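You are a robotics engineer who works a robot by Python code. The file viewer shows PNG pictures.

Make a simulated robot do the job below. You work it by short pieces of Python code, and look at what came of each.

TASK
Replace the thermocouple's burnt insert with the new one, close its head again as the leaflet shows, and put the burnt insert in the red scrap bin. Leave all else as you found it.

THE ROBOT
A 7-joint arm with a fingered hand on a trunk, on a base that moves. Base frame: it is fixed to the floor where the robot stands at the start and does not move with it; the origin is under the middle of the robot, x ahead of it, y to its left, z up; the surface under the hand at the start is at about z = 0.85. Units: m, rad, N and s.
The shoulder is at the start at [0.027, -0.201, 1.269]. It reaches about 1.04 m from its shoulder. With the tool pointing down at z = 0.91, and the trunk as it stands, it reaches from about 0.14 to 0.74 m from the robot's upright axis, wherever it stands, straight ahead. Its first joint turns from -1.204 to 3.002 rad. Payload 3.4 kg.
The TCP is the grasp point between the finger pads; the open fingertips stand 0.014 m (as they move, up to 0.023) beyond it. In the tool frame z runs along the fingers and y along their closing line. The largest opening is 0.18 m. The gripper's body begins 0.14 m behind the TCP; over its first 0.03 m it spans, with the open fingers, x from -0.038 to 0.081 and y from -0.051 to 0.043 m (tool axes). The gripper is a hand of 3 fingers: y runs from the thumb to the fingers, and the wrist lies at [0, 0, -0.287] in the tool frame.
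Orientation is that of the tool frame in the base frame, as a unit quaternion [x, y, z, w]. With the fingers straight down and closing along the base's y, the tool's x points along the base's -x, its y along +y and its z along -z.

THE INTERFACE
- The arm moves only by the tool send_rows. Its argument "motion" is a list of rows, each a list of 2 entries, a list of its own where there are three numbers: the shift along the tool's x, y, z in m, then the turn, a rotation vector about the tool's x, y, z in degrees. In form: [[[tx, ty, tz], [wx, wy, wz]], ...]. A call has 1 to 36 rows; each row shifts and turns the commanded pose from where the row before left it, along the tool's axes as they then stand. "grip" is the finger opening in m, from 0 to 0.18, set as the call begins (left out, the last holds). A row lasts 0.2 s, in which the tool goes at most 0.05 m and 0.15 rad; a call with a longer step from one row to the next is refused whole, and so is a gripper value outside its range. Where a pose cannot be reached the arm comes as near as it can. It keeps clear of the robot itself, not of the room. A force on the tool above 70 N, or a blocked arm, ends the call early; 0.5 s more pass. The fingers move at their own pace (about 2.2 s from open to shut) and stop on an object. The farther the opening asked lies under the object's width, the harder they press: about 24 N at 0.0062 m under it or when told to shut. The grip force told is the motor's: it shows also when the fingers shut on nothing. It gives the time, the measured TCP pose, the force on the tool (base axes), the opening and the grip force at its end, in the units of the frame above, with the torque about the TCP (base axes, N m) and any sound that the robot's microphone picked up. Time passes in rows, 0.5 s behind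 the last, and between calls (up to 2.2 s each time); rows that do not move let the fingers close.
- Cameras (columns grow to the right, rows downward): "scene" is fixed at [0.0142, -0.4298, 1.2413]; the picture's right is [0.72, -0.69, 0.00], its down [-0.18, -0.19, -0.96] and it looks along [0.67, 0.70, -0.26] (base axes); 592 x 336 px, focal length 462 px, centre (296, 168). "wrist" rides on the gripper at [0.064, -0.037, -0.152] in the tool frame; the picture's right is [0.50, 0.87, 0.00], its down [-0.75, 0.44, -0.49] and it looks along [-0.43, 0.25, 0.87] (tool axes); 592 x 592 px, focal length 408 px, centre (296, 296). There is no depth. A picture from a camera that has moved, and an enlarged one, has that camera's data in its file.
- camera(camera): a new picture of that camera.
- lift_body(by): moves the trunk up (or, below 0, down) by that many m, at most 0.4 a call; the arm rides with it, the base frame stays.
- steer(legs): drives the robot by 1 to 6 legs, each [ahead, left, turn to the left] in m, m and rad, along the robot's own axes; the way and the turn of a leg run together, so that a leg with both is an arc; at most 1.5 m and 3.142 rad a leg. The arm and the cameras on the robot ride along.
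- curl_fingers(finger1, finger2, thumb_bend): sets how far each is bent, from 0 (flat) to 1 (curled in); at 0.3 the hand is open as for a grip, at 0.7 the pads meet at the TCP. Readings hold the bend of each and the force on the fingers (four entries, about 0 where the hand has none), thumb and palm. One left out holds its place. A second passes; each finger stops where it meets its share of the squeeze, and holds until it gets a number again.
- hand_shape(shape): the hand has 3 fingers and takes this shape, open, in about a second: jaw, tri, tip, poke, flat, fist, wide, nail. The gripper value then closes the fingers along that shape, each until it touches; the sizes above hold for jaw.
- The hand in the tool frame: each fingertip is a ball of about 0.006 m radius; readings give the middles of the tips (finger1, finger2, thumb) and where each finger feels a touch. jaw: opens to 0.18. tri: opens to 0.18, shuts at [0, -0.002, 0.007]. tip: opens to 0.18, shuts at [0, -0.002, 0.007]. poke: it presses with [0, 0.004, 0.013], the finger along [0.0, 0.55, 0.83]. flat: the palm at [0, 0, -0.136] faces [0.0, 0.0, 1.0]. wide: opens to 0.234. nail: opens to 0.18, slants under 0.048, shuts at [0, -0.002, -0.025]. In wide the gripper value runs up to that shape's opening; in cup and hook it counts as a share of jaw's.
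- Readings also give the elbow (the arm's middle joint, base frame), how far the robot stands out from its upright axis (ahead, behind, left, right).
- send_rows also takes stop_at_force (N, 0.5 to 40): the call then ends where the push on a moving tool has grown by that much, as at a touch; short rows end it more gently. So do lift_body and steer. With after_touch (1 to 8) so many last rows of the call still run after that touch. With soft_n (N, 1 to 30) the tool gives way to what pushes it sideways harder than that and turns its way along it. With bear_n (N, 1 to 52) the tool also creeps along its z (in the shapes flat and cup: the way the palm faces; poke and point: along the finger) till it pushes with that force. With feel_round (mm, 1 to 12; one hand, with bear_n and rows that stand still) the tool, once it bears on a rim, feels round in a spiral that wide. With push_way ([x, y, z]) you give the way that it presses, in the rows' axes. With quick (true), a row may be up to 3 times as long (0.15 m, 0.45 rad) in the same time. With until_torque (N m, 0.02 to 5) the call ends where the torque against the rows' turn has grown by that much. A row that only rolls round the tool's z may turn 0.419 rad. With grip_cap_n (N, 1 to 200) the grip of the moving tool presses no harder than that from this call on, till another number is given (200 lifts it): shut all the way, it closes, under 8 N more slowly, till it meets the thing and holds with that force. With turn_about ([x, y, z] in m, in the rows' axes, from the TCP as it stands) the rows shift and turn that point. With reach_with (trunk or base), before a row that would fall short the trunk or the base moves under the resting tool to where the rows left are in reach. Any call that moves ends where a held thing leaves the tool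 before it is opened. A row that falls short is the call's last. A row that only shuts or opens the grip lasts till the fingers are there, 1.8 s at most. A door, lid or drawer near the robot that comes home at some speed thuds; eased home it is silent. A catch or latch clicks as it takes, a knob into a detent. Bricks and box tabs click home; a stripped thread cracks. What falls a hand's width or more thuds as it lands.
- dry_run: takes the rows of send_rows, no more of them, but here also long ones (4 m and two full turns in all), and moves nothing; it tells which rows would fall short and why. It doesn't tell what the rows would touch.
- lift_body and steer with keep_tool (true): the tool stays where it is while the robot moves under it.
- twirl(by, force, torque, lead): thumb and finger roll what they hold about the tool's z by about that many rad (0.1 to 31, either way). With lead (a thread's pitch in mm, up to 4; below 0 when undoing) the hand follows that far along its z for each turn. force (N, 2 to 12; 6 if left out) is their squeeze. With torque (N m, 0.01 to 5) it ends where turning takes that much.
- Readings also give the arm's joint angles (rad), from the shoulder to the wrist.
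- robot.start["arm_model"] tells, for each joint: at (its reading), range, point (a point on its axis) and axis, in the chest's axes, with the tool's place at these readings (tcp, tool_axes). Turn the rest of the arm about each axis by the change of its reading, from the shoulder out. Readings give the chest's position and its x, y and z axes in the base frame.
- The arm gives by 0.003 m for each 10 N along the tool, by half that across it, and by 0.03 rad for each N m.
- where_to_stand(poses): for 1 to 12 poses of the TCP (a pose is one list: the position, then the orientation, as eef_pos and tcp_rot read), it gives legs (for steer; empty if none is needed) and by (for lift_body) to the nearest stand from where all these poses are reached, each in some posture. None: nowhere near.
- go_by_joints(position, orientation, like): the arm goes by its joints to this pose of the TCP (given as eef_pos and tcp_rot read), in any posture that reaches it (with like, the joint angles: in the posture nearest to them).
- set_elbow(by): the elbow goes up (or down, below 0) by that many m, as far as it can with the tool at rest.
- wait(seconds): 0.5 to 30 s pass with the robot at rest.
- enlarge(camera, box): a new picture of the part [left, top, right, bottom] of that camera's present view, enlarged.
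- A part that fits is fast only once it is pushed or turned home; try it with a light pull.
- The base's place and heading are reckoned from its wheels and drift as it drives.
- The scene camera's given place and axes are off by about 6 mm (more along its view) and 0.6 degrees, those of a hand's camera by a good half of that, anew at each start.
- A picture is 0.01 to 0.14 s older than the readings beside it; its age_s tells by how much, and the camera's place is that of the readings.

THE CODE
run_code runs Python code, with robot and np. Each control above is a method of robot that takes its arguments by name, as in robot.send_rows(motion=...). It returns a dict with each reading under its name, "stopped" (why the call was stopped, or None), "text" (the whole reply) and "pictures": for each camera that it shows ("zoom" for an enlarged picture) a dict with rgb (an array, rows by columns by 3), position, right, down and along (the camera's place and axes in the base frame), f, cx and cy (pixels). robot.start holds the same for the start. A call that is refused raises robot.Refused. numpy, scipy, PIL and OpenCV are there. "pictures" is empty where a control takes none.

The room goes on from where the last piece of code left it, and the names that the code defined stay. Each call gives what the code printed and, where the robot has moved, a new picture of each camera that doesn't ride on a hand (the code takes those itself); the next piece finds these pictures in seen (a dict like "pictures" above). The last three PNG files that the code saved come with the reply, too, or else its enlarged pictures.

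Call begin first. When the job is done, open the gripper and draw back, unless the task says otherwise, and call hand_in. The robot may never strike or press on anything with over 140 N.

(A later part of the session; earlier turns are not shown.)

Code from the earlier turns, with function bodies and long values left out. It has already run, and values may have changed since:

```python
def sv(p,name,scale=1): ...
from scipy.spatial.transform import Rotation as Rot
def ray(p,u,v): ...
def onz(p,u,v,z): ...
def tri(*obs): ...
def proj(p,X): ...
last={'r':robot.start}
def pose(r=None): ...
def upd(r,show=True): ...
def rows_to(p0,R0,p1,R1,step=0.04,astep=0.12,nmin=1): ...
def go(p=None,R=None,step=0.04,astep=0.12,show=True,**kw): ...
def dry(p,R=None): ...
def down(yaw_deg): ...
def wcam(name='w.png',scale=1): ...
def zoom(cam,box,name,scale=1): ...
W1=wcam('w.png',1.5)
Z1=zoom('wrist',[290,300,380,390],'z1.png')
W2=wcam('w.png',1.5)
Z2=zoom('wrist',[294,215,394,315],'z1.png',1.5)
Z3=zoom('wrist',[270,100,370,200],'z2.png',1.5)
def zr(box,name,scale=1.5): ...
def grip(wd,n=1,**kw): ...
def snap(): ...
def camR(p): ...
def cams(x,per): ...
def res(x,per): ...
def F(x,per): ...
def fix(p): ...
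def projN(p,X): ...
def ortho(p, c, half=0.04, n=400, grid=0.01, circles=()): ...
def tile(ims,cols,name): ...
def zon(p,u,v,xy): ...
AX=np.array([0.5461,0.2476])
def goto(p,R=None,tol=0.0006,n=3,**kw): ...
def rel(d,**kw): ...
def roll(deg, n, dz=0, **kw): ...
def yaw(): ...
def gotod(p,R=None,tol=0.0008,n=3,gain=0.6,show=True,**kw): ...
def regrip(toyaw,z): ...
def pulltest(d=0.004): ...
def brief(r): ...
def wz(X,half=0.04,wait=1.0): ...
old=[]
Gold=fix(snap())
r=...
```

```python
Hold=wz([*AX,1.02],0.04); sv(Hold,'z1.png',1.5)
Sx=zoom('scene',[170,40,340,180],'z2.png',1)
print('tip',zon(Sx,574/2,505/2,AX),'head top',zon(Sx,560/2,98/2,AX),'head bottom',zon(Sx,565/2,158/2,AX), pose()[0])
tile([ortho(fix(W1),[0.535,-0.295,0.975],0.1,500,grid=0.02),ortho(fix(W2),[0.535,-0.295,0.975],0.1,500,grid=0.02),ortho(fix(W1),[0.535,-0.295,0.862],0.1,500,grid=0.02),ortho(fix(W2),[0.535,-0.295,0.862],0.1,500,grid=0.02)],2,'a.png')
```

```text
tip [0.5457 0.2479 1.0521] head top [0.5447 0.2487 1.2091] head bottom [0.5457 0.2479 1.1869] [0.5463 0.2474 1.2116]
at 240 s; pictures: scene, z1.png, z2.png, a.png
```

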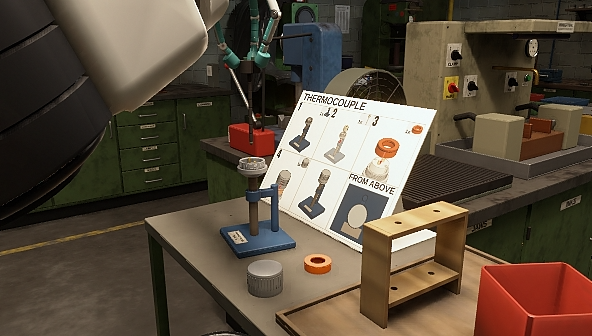

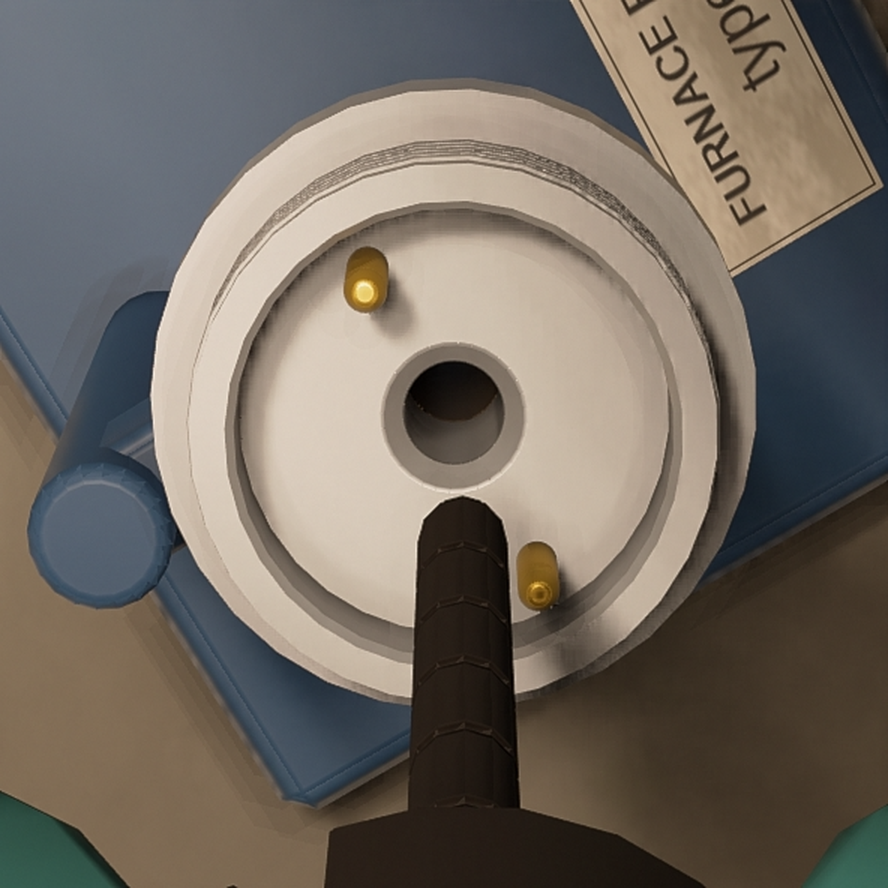

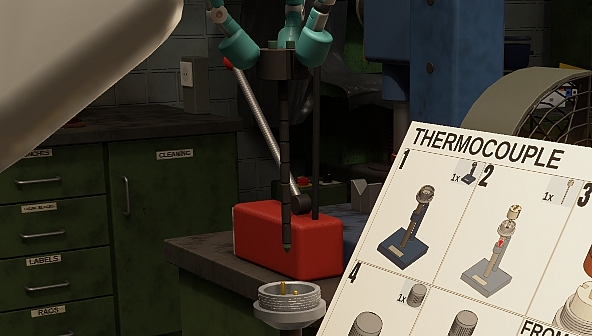

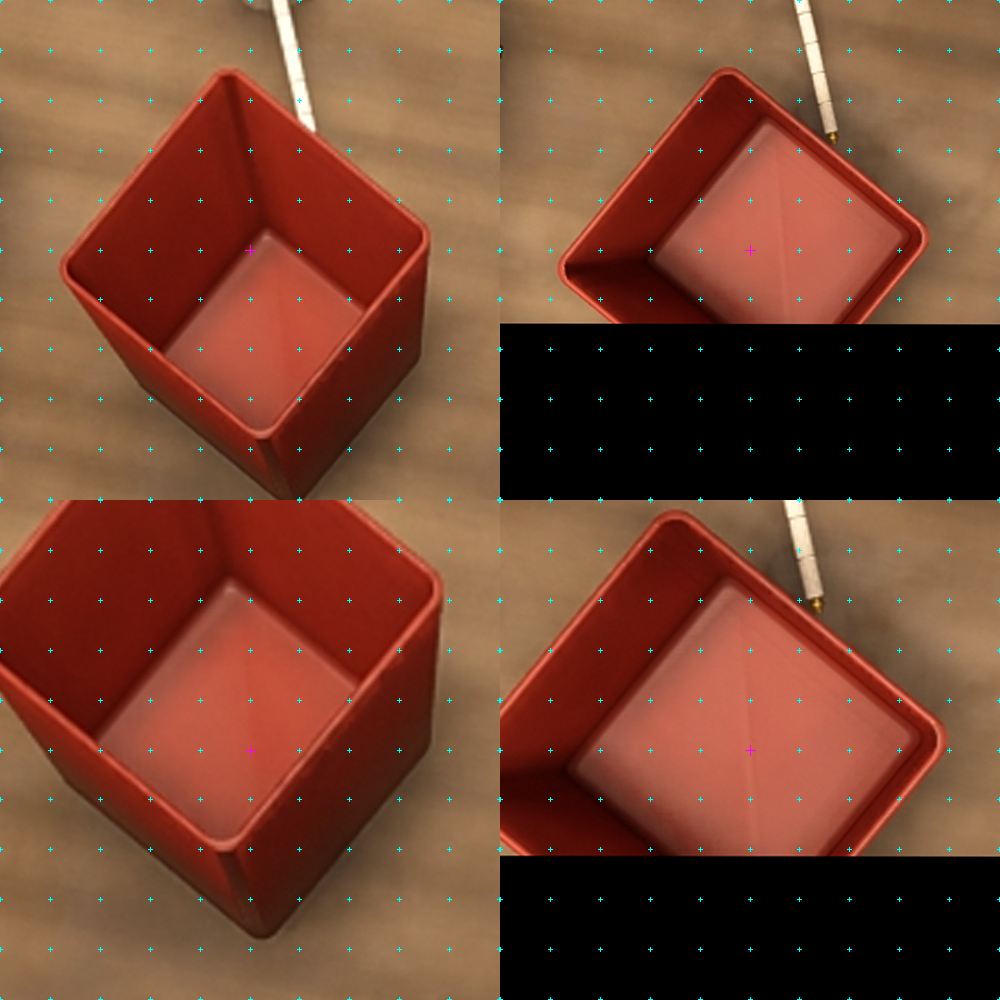

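```python
dd=np.array([np.cos(np.radians(5.5)),np.sin(np.radians(5.5)),0])
Rb=Rot.from_rotvec(np.radians(24)*np.cross([0,0,-1],dd))*down(-24.5)
zt=Rb.apply([0,0,1]);print(zt)
tipT=np.array([0.586,-0.288,0.862])
Pend=tipT-0.1595*zt; Pst=Pend-0.17*zt; print(Pend,Pst)
r=go([0.50,0.0,1.22],down(0),step=0.03)
dry(Pst+[0,0,0.04],Rb)
r=go(Pst+[0,0,0.04],Rb,step=0.03)
r=gotod(Pst,Rb); print(r['elbow'])
dry(Pend,Rb)
wcam('w.png',1.5);
```

```text
[ 0.4049  0.039  -0.9135]
[ 0.5214 -0.2942  1.0077] [ 0.4526 -0.3008  1.163 ]
pos [0.5024, 0.001, 1.2194] rot [0.0, 1.0, 0.0, -0.002] F [0.4, 0.5, -0.6] T [0.0, 0.04, -0.01] w 0.035 gf 15.0 chest 1.2434  
every row is in reach
fingertips at the last pose, as now bent (base frame): [[0.44, -0.284, 1.191], [0.473, -0.3, 1.205], [0.444, -0.322, 1.191]]
pos [0.4493, -0.3039, 1.2045] rot [0.206, 0.956, 0.06, 0.199] F [0.5, 0.5, -1.4] T [0.01, 0.0, 0.03] w 0.035 gf 15.0 chest 1.2501  
pos [0.4526, -0.3019, 1.1638] rot [0.207, 0.956, 0.065, 0.2] F [-1.3, 0.4, -1.2] T [0.0, 0.0, -0.01] w 0.0352 gf 15.2 chest 1.2516  
[0.1169, -0.5735, 1.298]
every row is in reach
fingertips at the last pose, as now bent (base frame): [[0.511, -0.275, 0.995], [0.544, -0.292, 1.01], [0.515, -0.313, 0.996]]
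at 249 s; pictures: scene, w.png
```

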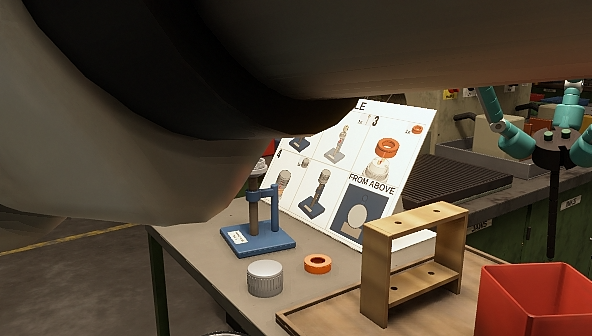

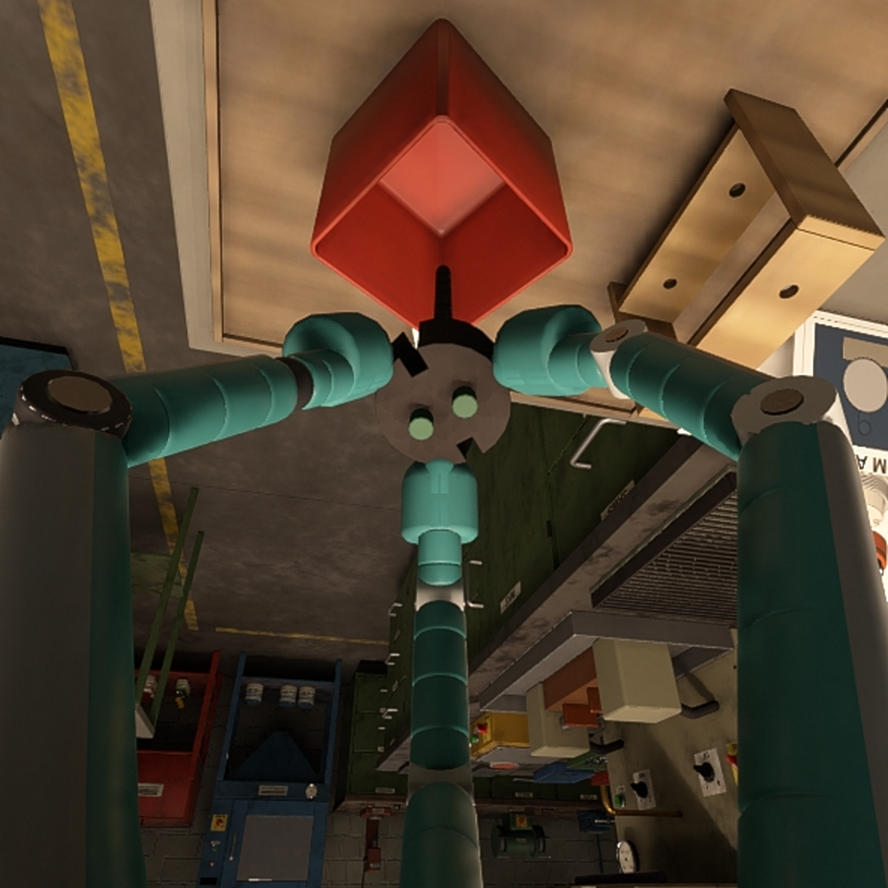

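```python
r=go(Pend-0.03*zt,Rb,step=0.012,stop_at_force=4)
if not r['stopped']: r=go(Pend+0.008*zt,Rb,step=0.002,stop_at_force=2.5)
wcam('w.png',1.5);
zoom('scene',[412,200,592,336],'z1.png',1.5);
```

```text
pos [0.5093, -0.2927, 1.0351] rot [0.207, 0.957, 0.061, 0.196] F [-0.3, 0.5, -1.8] T [0.03, 0.0, -0.03] w 0.0353 gf 15.2 chest 1.2516  
pos [0.5208, -0.2963, 1.0072] rot [0.211, 0.955, 0.065, 0.198] F [-0.3, -0.6, -0.1] T [-0.04, -0.1, -0.01] w 0.0354 gf 14.9 chest 1.2566 STOP stopped in row 18: the force on the tool changed by as much as was ask
at 259 s; pictures: scene, w.png, z1.png
```

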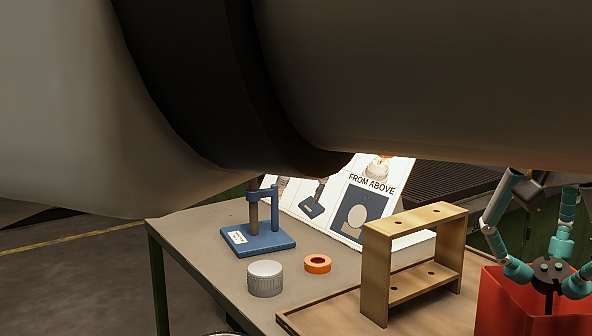

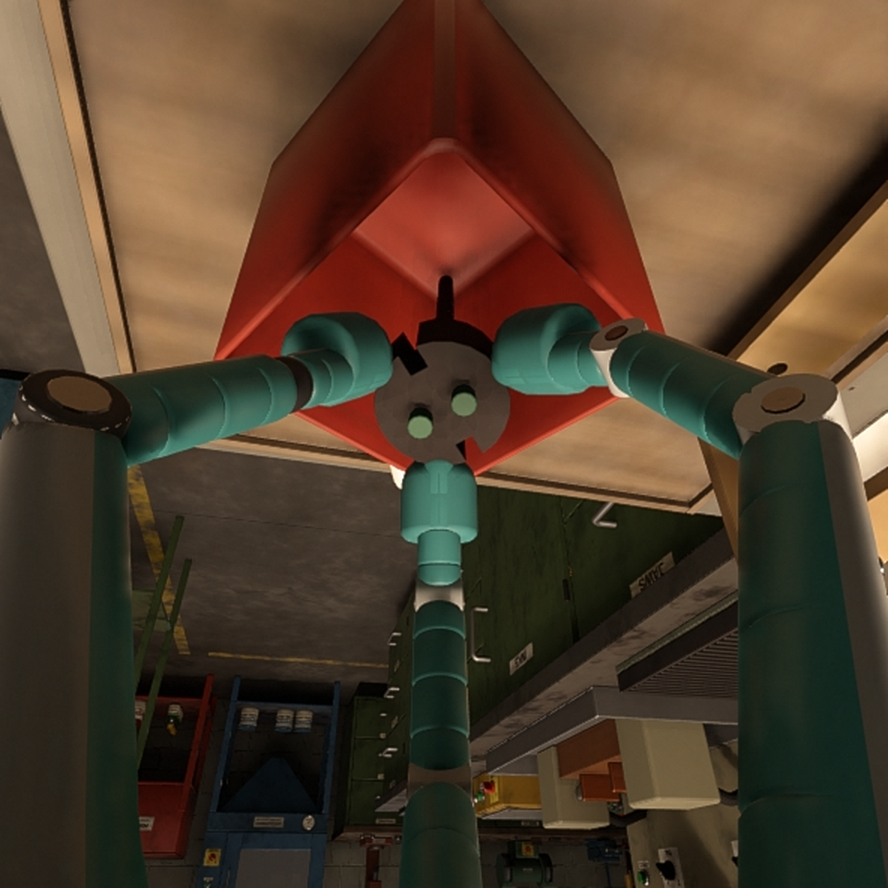

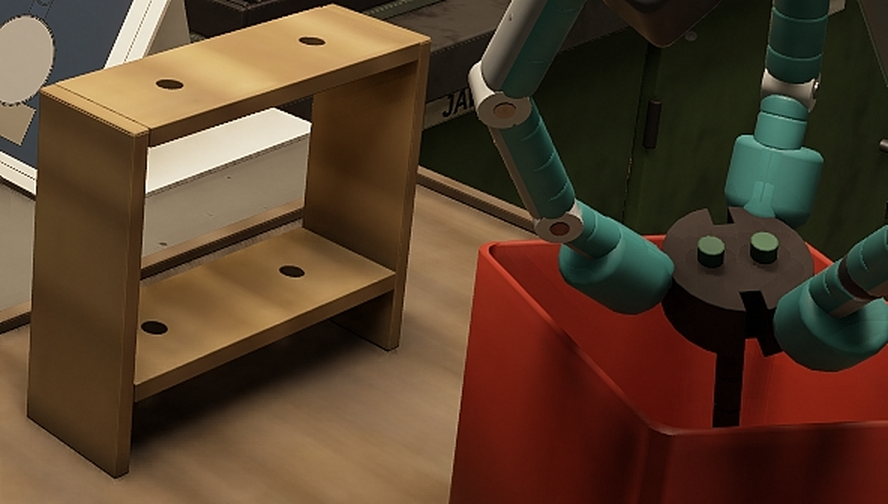

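```python
r=grip(0.06,n=3); brief(r)
wcam('w0.png',1);
r=go(pose()[0]+[-0.005,0,0.04],step=0.005)
r=go(pose()[0]+[0,0,0.08],step=0.02)
wcam('w.png',1.5);
zoom('scene',[412,200,592,336],'z1.png',1.5);
```

```text
w 0.0612 gf 0.0 tips [[0.0304, 0.0176, 0.0064], [-0.031, 0.0184, 0.0077], [-0.0004, -0.0354, 0.0071]] ff [0.1, 0.0, 0.0, 0.0, 0.1, 0.0] F [0.3, -1.1, -0.1] T [-0.01, -0.03, 0.0] None
pos [0.5211, -0.2968, 1.0069] rot [0.211, 0.955, 0.064, 0.197] F [0.3, -1.1, -0.1] T [-0.01, -0.03, 0.0] w 0.0612 gf 0.0 chest 1.2566  
pos [0.5156, -0.2948, 1.0475] rot [0.211, 0.955, 0.064, 0.197] F [0.3, 0.7, 0.3] T [0.0, 0.02, -0.02] w 0.0613 gf 0.1 chest 1.2566  
pos [0.5155, -0.2961, 1.1281] rot [0.211, 0.955, 0.065, 0.197] F [-0.1, -0.5, 0.2] T [-0.03, 0.02, 0.0] w 0.0613 gf 0.1 chest 1.2635
at 265 s; pictures: scene, w0.png, w.png, z1.png
```

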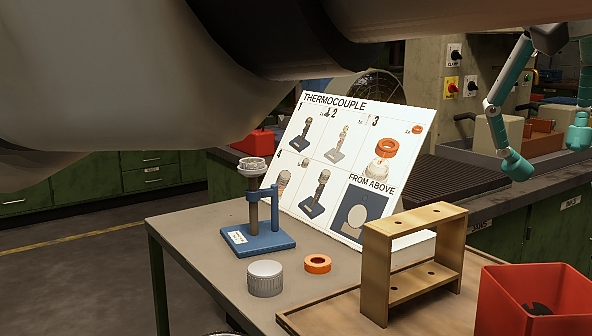

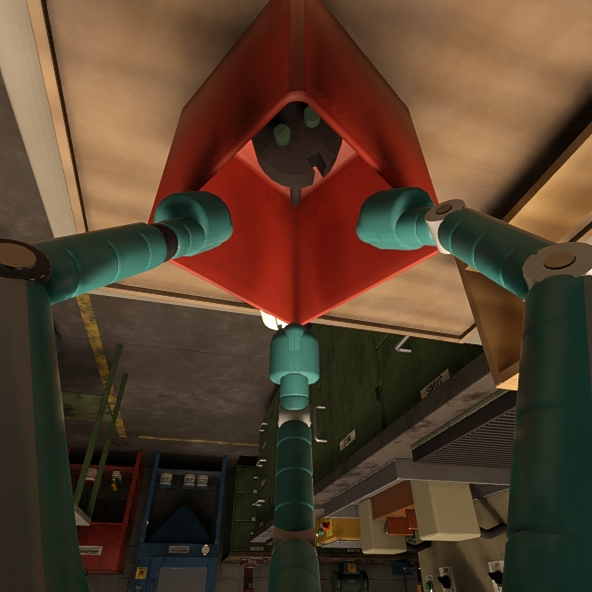

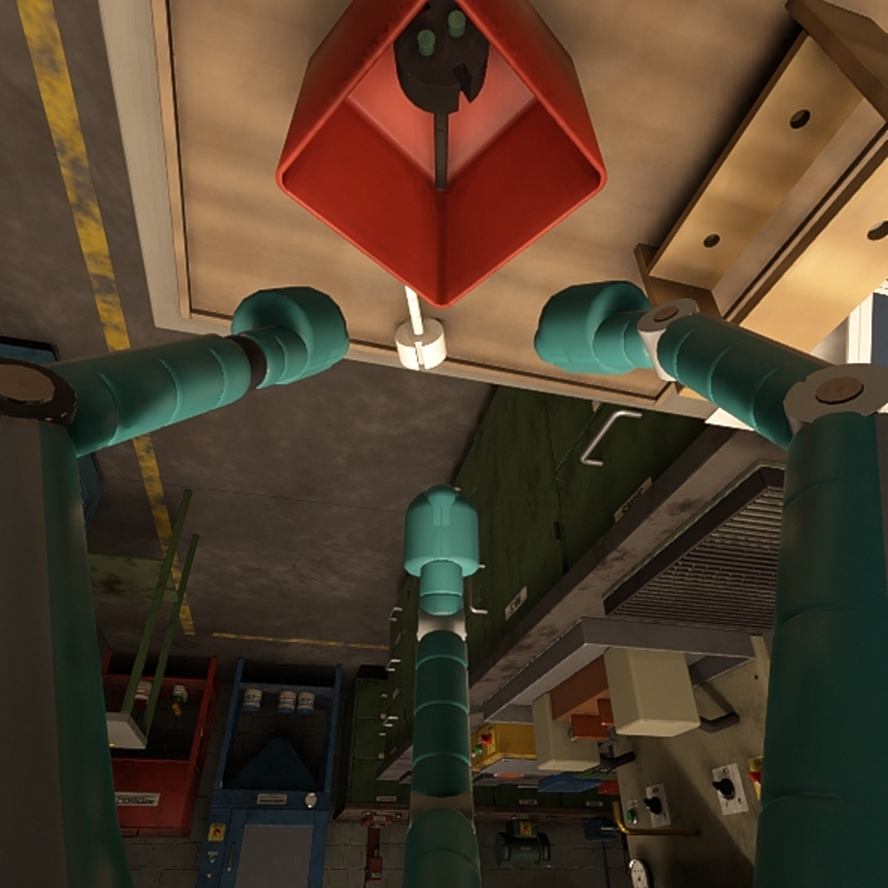

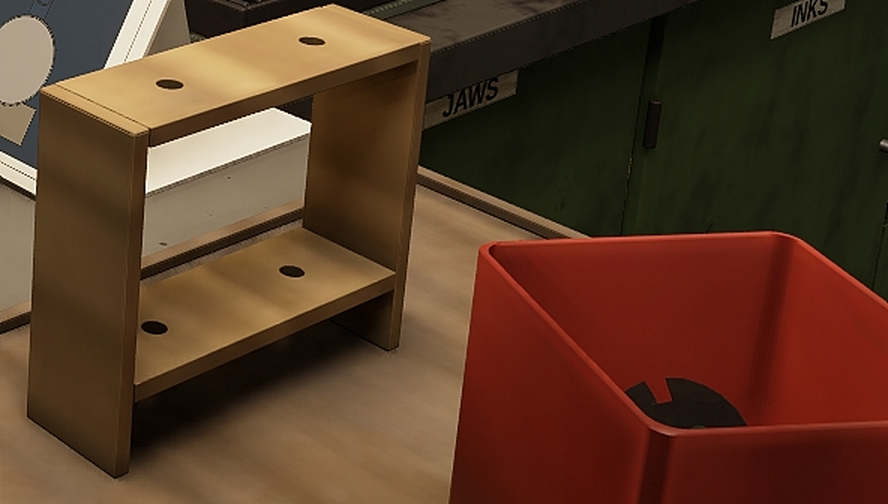

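```python
def frame(y,z):
    y=np.array(y,float);y/=np.linalg.norm(y);z=np.array(z,float);z-=y*(z@y);z/=np.linalg.norm(z)
    return Rot.from_matrix(np.c_[np.cross(y,z),y,z])
ax=np.array([-0.975,-0.218,-0.11]);ax/=np.linalg.norm(ax)
Rp=frame(ax,[0,0,-1])
Pp=np.array([0.745,-0.291,0.884])
r=go([0.60,-0.30,1.13],down(0),astep=0.14)
dry([0.72,-0.296,1.05],down(103))
def horiz(az,pitch=0):
    a=np.radians(az); return frame([0,0,-1],[np.cos(a),np.sin(a),0])
print(robot.where_to_stand(poses=[[*Pp,*Rp.as_quat()],[*(Pp+[0,0,0.1]),*Rp.as_quat()]])['text'])
for az in [0,20,45]:
    print(az,robot.where_to_stand(poses=[[*AX,z,*horiz(az).as_quat()] for z in (1.04,1.1,1.2)])['text'])
```

```text
pos [0.5992, -0.2991, 1.1319] rot [-0.002, 1.0, -0.001, 0.001] F [-0.1, 0.2, 0.4] T [0.05, 0.01, -0.04] w 0.0613 gf 0.0 chest 1.2624  
every row is in reach
fingertips at the last pose, as now bent (base frame): [[0.711, -0.33, 1.042], [0.697, -0.27, 1.042], [0.756, -0.288, 1.042]]
legs: [[0.075, 0.0, 0.0]]
by: -0.1
0 legs: []
by: 0.0
20 legs: []
by: 0.0
45 legs: []
by: 0.0
at 266 s; pictures: scene
```

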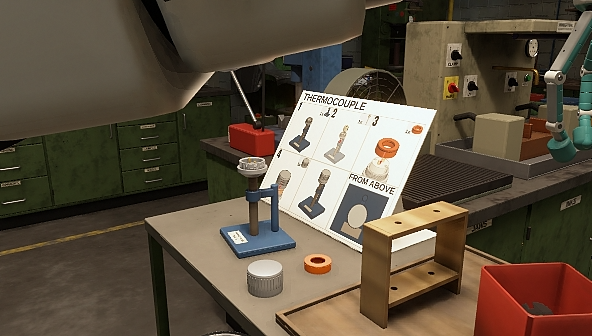

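```python
r=upd(robot.lift_body(by=-0.1,keep_tool=True)); print(r['chest position'],r['chest axes'],r['elbow'])
r=go([0.68,-0.30,1.08],down(103),astep=0.14); print(r['elbow'],r['joint angles'])
dry([0.74,-0.292,0.884],down(103))
dry(Pp,Rp)
Wn=wz([0.733,-0.293,0.877],0.06); sv(Wn,'z1.png',1.5); wcam('w.png');
```

```text
pos [0.5994, -0.2996, 1.1313] rot [-0.002, 1.0, -0.002, 0.001] F [0.8, 0.8, -0.1] T [-0.02, -0.01, -0.01] w 0.0613 gf 0.0 chest 1.1649  
[0.0345, -0.0057, 1.1649] [[0.9947, 0.0005, -0.1032], [0.0, 1.0, 0.0046], [0.1032, -0.0046, 0.9946]] [0.3026, -0.4674, 1.2802]
pos [0.6815, -0.3001, 1.0818] rot [0.784, -0.621, 0.001, 0.0] F [-0.6, 0.6, 0.6] T [0.0, -0.01, 0.01] w 0.0613 gf 0.0 chest 1.1656  
[0.3453, -0.4251, 1.2703] [2.018, 0.7, -1.581, 1.328, 1.777, -1.838, -2.717]
every row is in reach
fingertips at the last pose, as now bent (base frame): [[0.728, -0.326, 0.875], [0.715, -0.266, 0.875], [0.774, -0.284, 0.875]]
every row is in reach
fingertips at the last pose, as now bent (base frame): [[0.734, -0.325, 0.873], [0.721, -0.265, 0.874], [0.78, -0.284, 0.879]]
at 273 s; pictures: scene, z1.png, w.png
```

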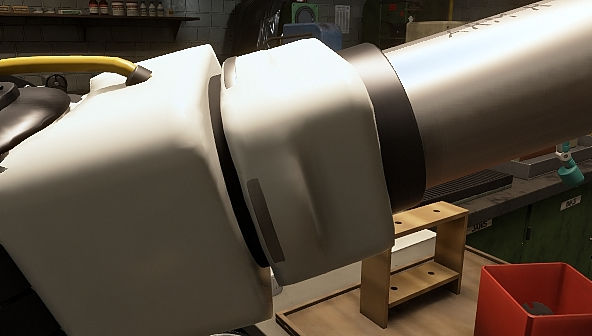

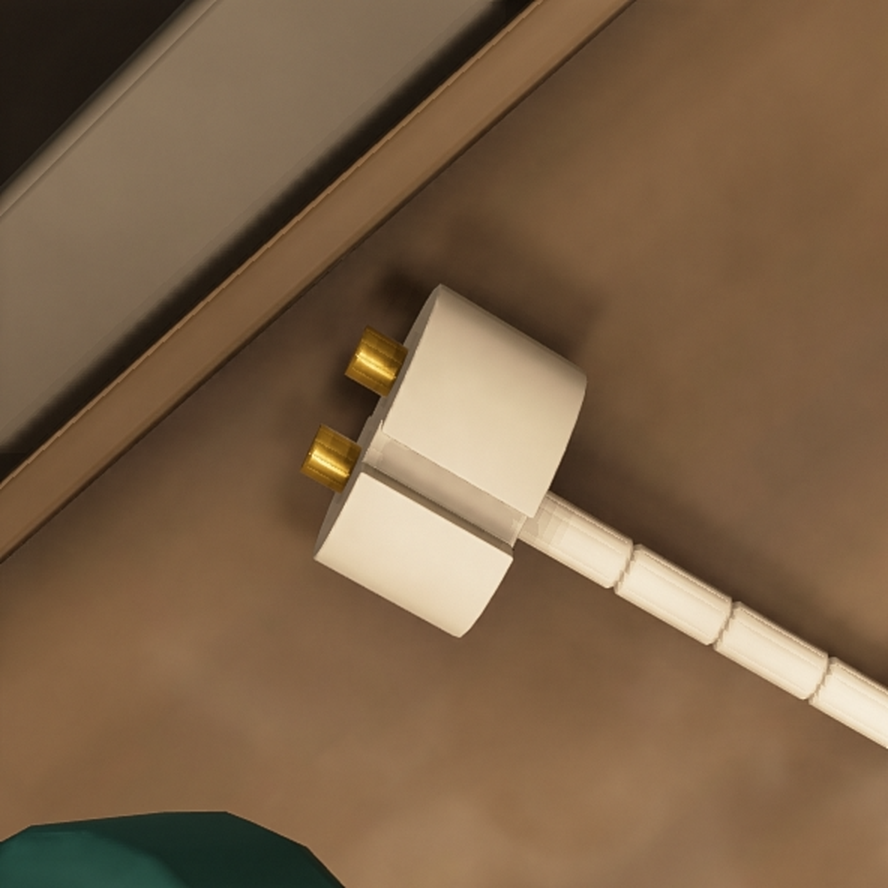

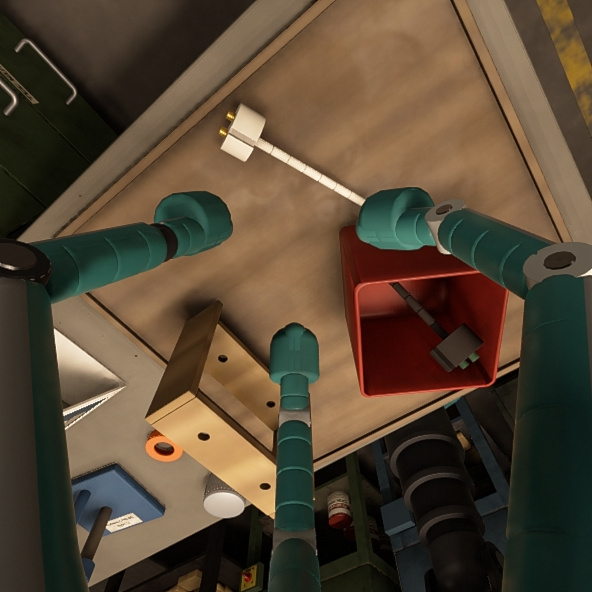

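```python
r=gotod([0.742,-0.292,0.97],down(103))
Wn2=wz([0.733,-0.293,0.877],0.05); sv(Wn2,'z1.png',1.5); Wn2f=fix(wcam('w.png'))
k=1/1.5
A,B,C=fix(Z1),fix(Z2),Wn
print('slot corner bottom,-y side',tri((B,418*k,349*k),(C,533*k,516*k)))
print('slot corner top,-y side',tri((A,297,531),(B,452*k,515*k),(C,384*k,432*k)))
print('slot corner top,+y side',tri((A,323,526),(B,497*k,506*k),(C,360*k,472*k)))
print('slot corner bottom,+y side',tri((B,465*k,342*k),(C,513*k,558*k)))
tile([ortho(p,[0.73,-0.294,0.877],0.05,600,grid=0.01) for p in (Wn,Wn2,B)],3,'a.png')
```

```text
pos [0.7402, -0.2933, 0.9704] rot [0.783, -0.622, -0.001, 0.001] F [-0.3, -0.9, -0.6] T [0.01, -0.01, 0.01] w 0.0613 gf 0.1 chest 1.1629  
slot corner bottom,-y side (array([ 0.7195, -0.2966,  0.8934]), array([0.0005, 0.0005]))
slot corner top,-y side (array([ 0.7401, -0.2919,  0.8969]), array([0.0002, 0.0008, 0.0006]))
slot corner top,+y side (array([ 0.7393, -0.2861,  0.8961]), array([0.0003, 0.0006, 0.0003]))
slot corner bottom,+y side (array([ 0.7181, -0.2911,  0.8946]), array([0.0005, 0.0005]))
at 277 s; pictures: scene, z1.png, w.png, a.png
```

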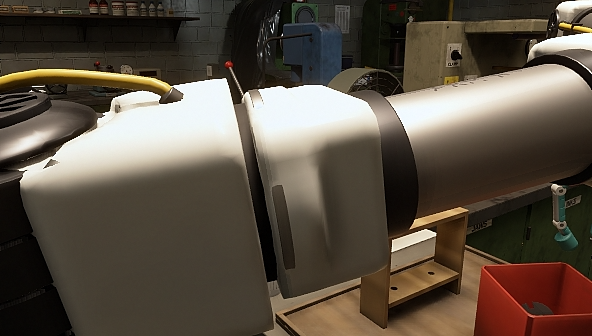

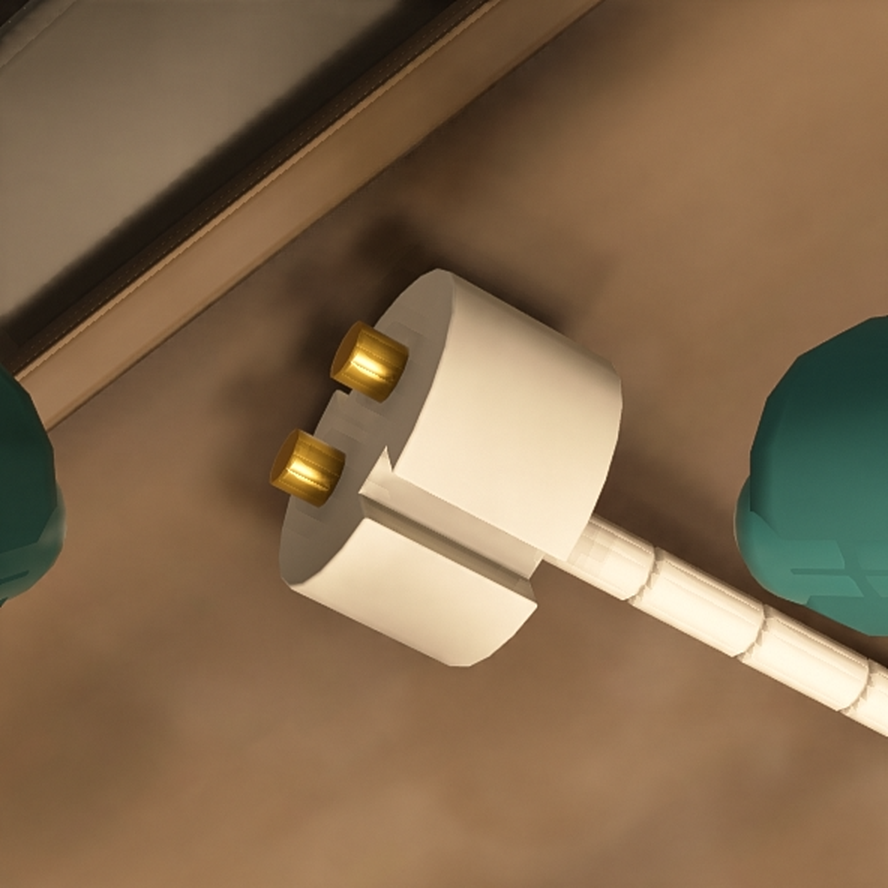

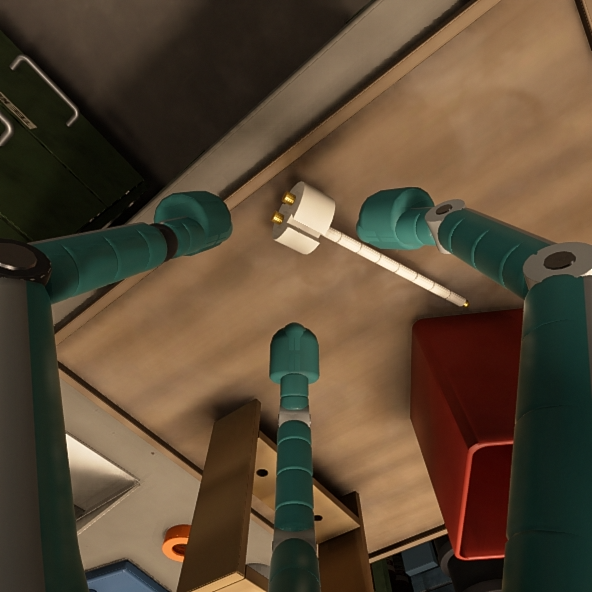

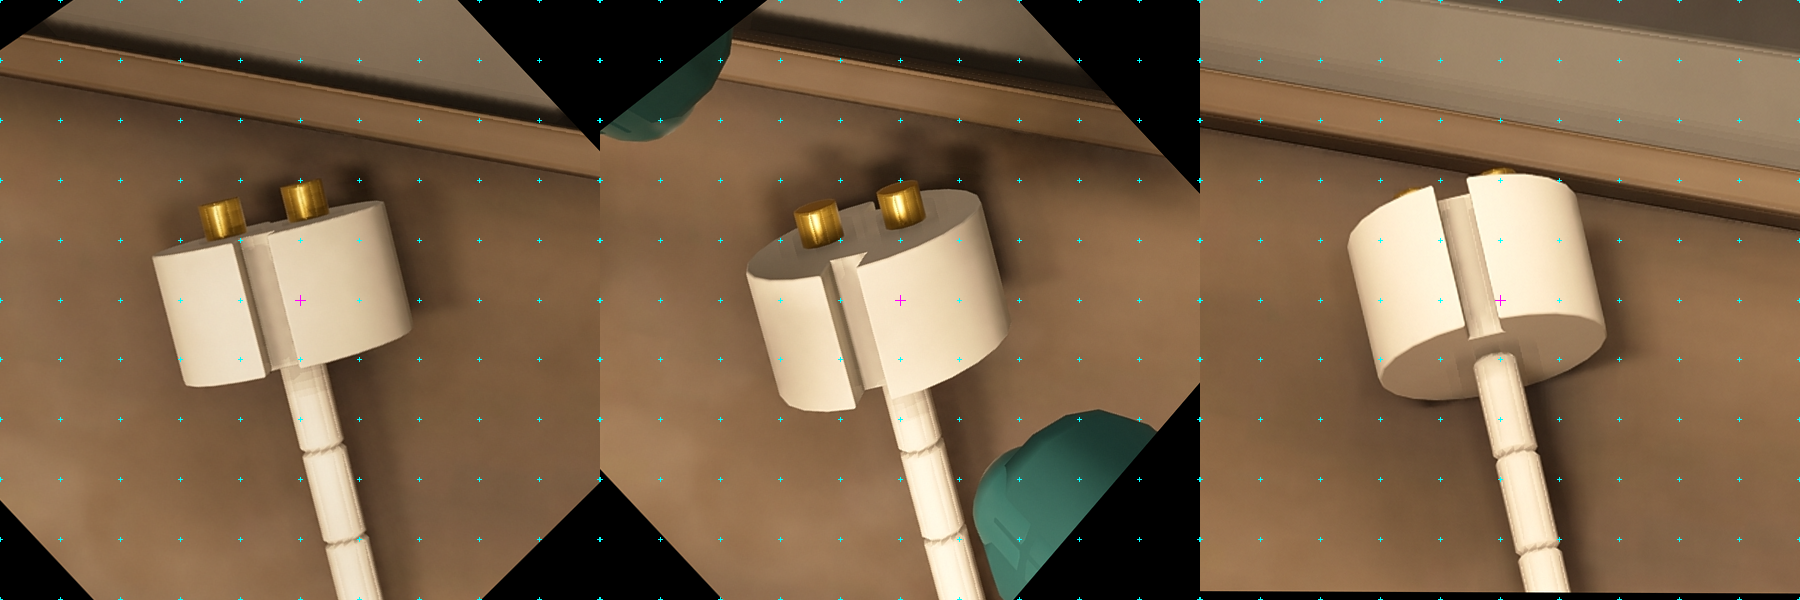

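```python
tip,e=tri((fix(Z3),422/1.5,182/1.5),(Wn2f,468,306));print(tip,e)
HC=np.array([0.7313,-0.2910,0.8766]); ax=(tip-HC)/np.linalg.norm(tip-HC); print(ax,np.linalg.norm(tip-HC))
def curl(**kw):
    r=upd(robot.curl_fingers(**kw),False); print(kw,'bend',r['bend'],'tips',r['fingertips'],'ff',r['finger forces'],'touch',r.get('touch'),'F',r['ft_force'],'gf',r['grip_force'],r['stopped']); return r
curl(finger1=0.6,finger2=0.6)
curl(thumb_bend=0.64)
curl(thumb_bend=0.675)
wcam('w.png');
curl(finger1=0.565,finger2=0.565,thumb_bend=0.6);
```

```text
[ 0.5898 -0.3225  0.8592] [0.0003 0.0003]
[-0.9691 -0.2159 -0.1194] 0.14601983192346482
{'finger1': 0.6, 'finger2': 0.6} bend [0.6, 0.6, 0.56] tips [[0.026, 0.0133, 0.0073], [-0.0253, 0.0152, 0.0068], [-0.0004, -0.0354, 0.0071]] ff [0.1, 0.1, 0.0, 0.1, 0.0, 0.0] touch None F [0.6, -0.1, 0.5] gf 0.1 None
{'thumb_bend': 0.64} bend [0.6, 0.6, 0.64] tips [[0.0249, 0.0141, 0.0083], [-0.0253, 0.0152, 0.0068], [-0.0002, -0.0199, 0.0078]] ff [0.0, 0.1, 0.0, 0.0, 0.1, 0.0] touch None F [-0.3, -0.2, 1.0] gf 0.0 None
{'thumb_bend': 0.675} bend [0.6, 0.6, 0.67] tips [[0.0249, 0.0141, 0.0083], [-0.0253, 0.0152, 0.0068], [0.0, -0.0127, 0.0082]] ff [0.0, 0.0, 0.0, 0.0, 0.0, 0.1] touch None F [-0.8, 0.1, 0.1] gf 0.0 None
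{'finger1': 0.565, 'finger2': 0.565, 'thumb_bend': 0.6} bend [0.56, 0.56, 0.6] tips [[0.0329, 0.0189, 0.0071], [-0.0329, 0.0189, 0.0077], [0.0001, -0.0281, 0.0069]] ff [0.1, 0.1, 0.1, 0.0, 0.0, 0.0] touch None F [0.3, -0.2, 0.0] gf 0.1 None
at 281 s; pictures: scene, w.png
```

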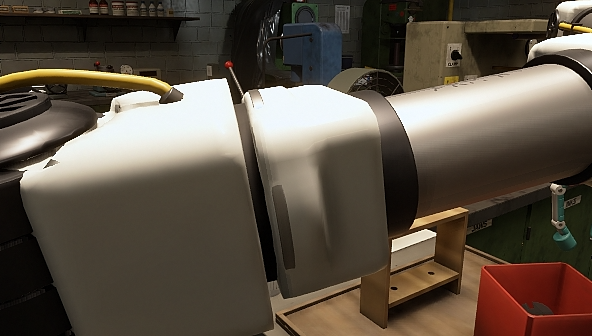

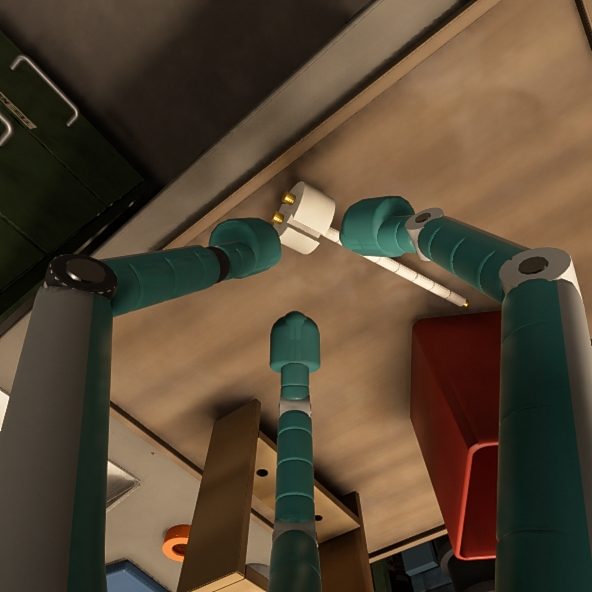

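```python
Rp=frame(ax,[0,0,-1])
Pp=HC-Rp.apply([0,0.014,0.007]); print(Pp)
r=gotod(Pp+[0,0,0.045],Rp,step=0.02); print(r['bend'])
def intool(X):
    p,R=pose(); return R.inv().apply(np.array(X)-p)
upd(robot.wait(seconds=1),False)
p=wz(HC,0.05); 
o1=ortho(p,[*HC],0.04,600,grid=0.01)
r=gotod(Pp,Rp,step=0.004,stop_at_force=3); print(r['bend'],intool(HC))
p=wz(HC,0.06); sv(p,'z1.png',1.5)
tile([o1,ortho(p,[*HC],0.04,600,grid=0.01)],2,'a.png')
```

```text
[ 0.7441 -0.2882  0.8852]
pos [0.7444, -0.2873, 0.9304] rot [0.78, -0.623, 0.038, -0.046] F [-0.9, 0.6, 0.8] T [-0.03, -0.02, -0.01] w 0.0426 gf 0.0 chest 1.1673  
[0.56, 0.56, 0.6]
pos [0.742, -0.2884, 0.8857] rot [0.779, -0.624, 0.04, -0.05] F [-0.2, -0.4, 0.3] T [0.0, 0.01, -0.04] w 0.0426 gf 0.0 chest 1.1614  
[0.56, 0.56, 0.6] [0.0002 0.0121 0.0076]
at 292 s; pictures: scene, z1.png, a.png
```

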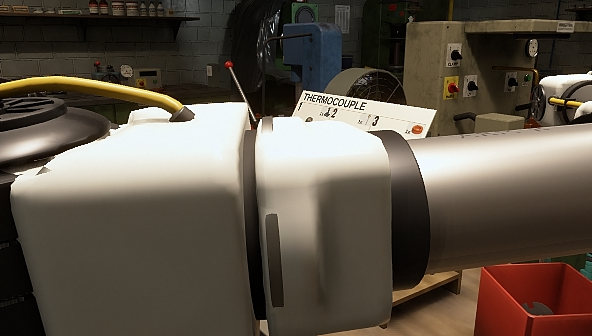

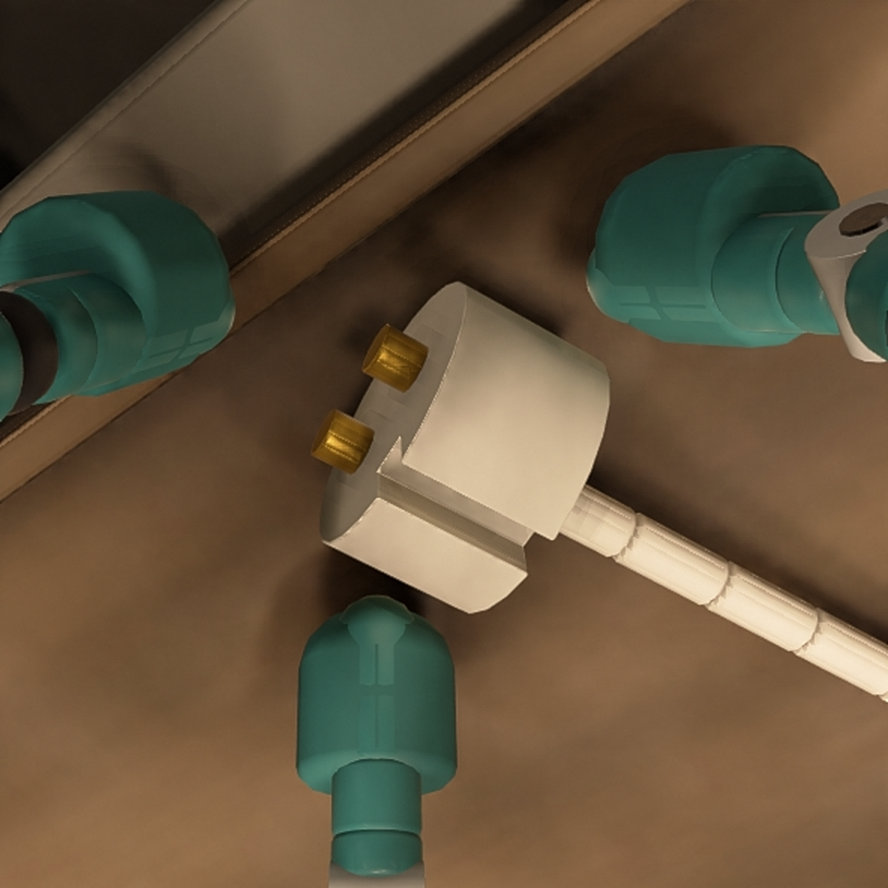

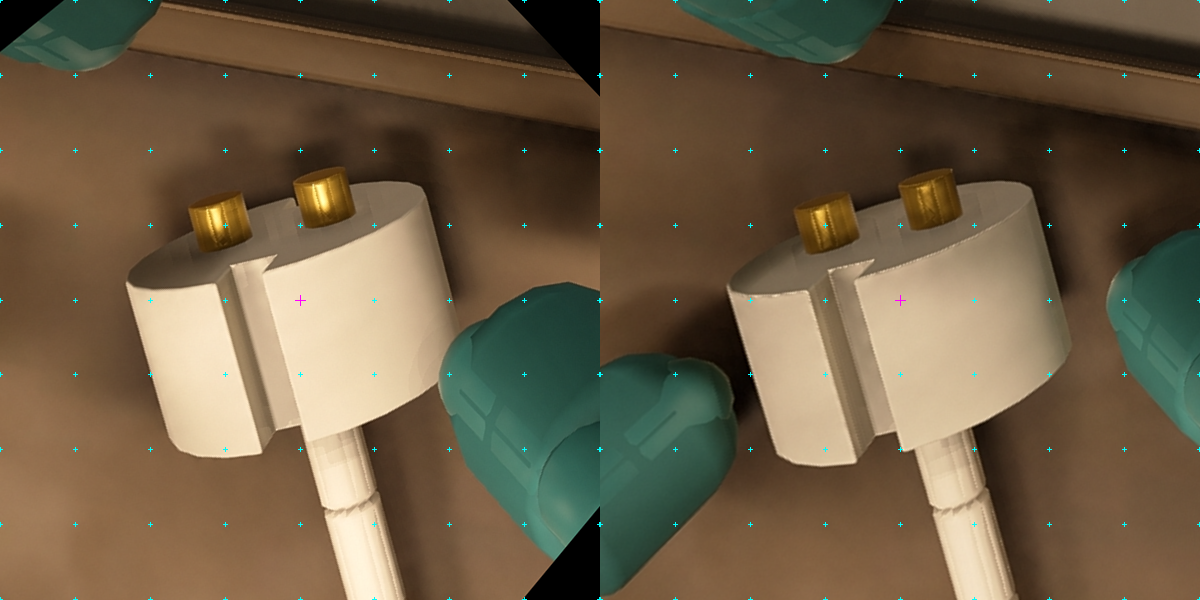

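```python
r=rel([0.001,0.0005,-0.001]); print(intool(HC))
curl(finger1=0.595,finger2=0.595)
p=wz(HC,0.06,wait=0); sv(p,'z1.png',1)
curl(finger1=0.7,finger2=0.7)
p=wz(HC,0.06,wait=0.5); sv(p,'z2.png',1.5)
```

```text
pos [0.744, -0.2878, 0.8847] rot [0.779, -0.624, 0.04, -0.05] F [-0.3, -0.6, 0.2] T [0.02, 0.03, -0.02] w 0.0426 gf 0.1 chest 1.1614  
[0.0004 0.014  0.0064]
{'finger1': 0.595, 'finger2': 0.595} bend [0.59, 0.59, 0.6] tips [[0.0271, 0.0163, 0.0081], [-0.0272, 0.0153, 0.0073], [0.0003, -0.0293, 0.0072]] ff [0.0, 0.0, 0.0, 0.1, 0.1, 0.0] touch None F [0.3, 0.1, -0.2] gf 0.1 None
{'finger1': 0.7, 'finger2': 0.7} bend [0.61, 0.61, 0.6] tips [[0.023, 0.0118, 0.0099], [-0.0235, 0.0125, 0.0116], [0.0003, -0.0293, 0.0072]] ff [3.2, 3.1, 0.1, 0.0, 0.0, 0.1] touch [[0.0195, 0.0128, 0.0092], [-0.0185, 0.0114, 0.0088], None] F [-0.1, 0.3, -0.4] gf 3.0 None
at 295 s; pictures: scene, z1.png, z2.png
```

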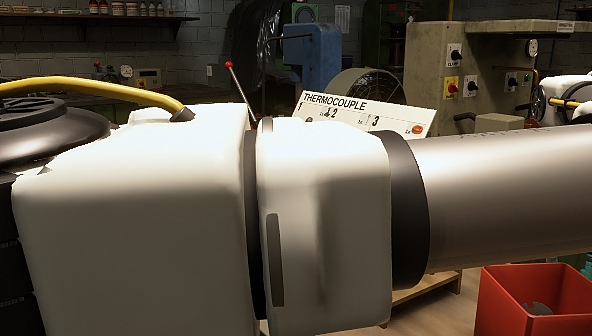

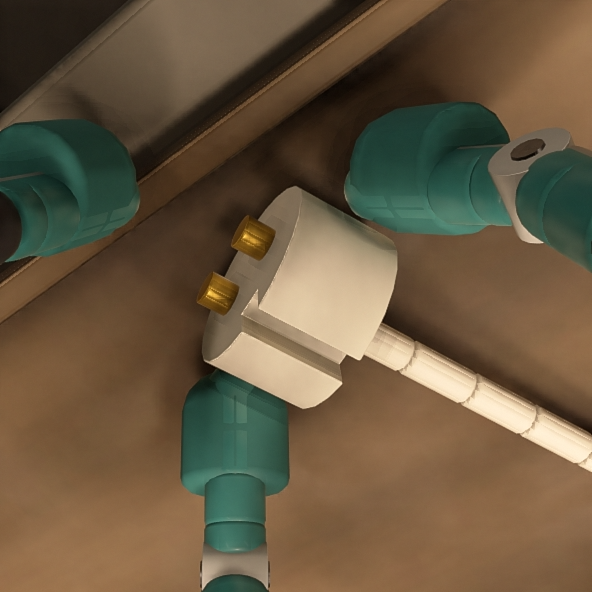

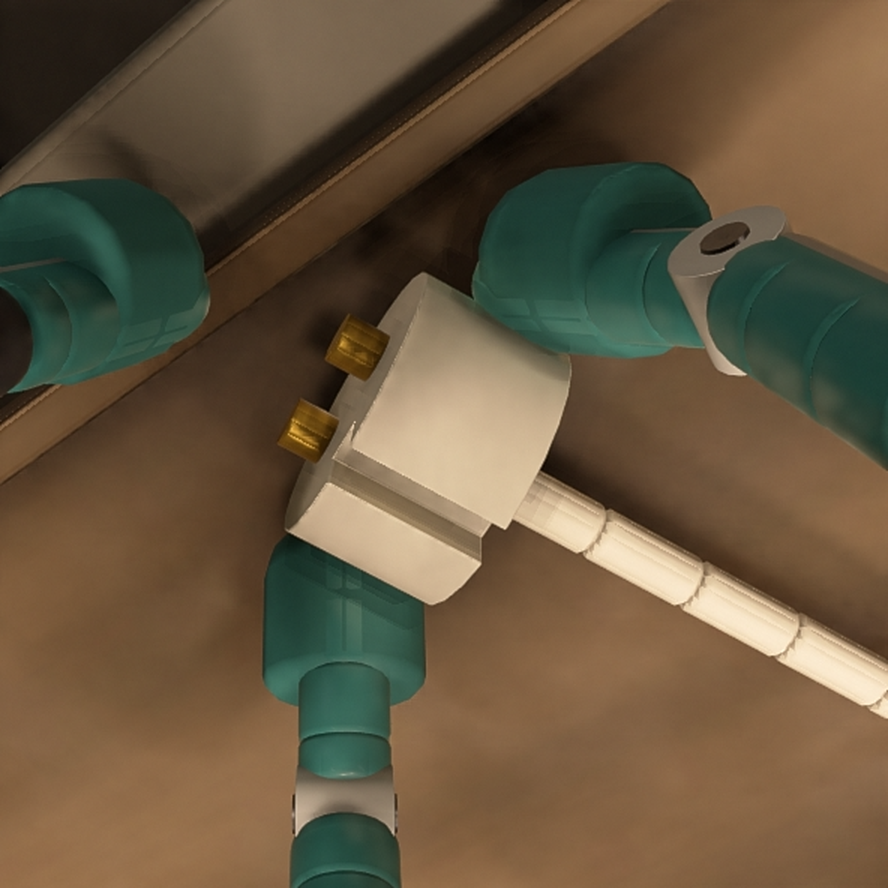

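```python
curl(thumb_bend=0.66)
curl(thumb_bend=0.68)
p=wz(HC,0.06,wait=0.5); sv(p,'z2.png',1.5); print(last['r']['text'])
```

```text
{'thumb_bend': 0.66} bend [0.61, 0.61, 0.66] tips [[0.023, 0.0118, 0.0099], [-0.0235, 0.0125, 0.0116], [0.0001, -0.0157, 0.0083]] ff [3.0, 2.8, 0.0, 0.0, 0.0, 0.0] touch [[0.0186, 0.0115, 0.0091], [-0.0193, 0.0109, 0.0095], None] F [-0.1, 0.0, 0.5] gf 3.4 None
{'thumb_bend': 0.68} bend [0.61, 0.61, 0.68] tips [[0.023, 0.0118, 0.0099], [-0.0235, 0.0125, 0.0116], [-0.0002, -0.0108, 0.0083]] ff [3.2, 2.9, 0.0, 0.0, 0.2, 0.1] touch [[0.0188, 0.0118, 0.0087], [-0.0192, 0.012, 0.0088], None] F [0.3, -0.2, 0.5] gf 2.9 None
clock: 297.0
eef_pos: [0.744, -0.2881, 0.8851]
tcp_rot: [0.779, -0.624, 0.04, -0.05]
ft_force: [-0.9, 0.0, 0.6]
mean force: [-0.43, 0.11, 0.15]
ft_torque: [-0.01, 0.01, -0.02]
gripper_width: 0.0178
grip_force: 3.2
shape: fingers
bend: [0.61, 0.61, 0.68]
finger forces: [3.1, 2.9, 0.0, 0.0, 0.1, 0.1]
fingertips: [[0.023, 0.0118, 0.0099], [-0.0235, 0.0125, 0.0116], [-0.0002, -0.0108, 0.0083]]
touch: [[0.0189, 0.0126, 0.0093], [-0.0191, 0.0122, 0.0093], -]
joint angles: [1.754, 0.712, -1.674, 1.368, 1.581, -1.417, -2.705]
elbow: [0.3623, -0.4284, 1.1847]
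trunk travel left (down, up): [-0.27, 0.272]
robot x, y, heading: [-0.0001, -0.0004, 0.002]
stands out: [0.803, 0.256, 0.239, 0.509]
chest position: [0.0358, -0.0056, 1.1614]
chest axes: [[0.9943, 0.0005, -0.107], [0.0, 1.0, 0.0045], [0.107, -0.0045, 0.9942]]
at 297 s; pictures: scene, z2.png
```

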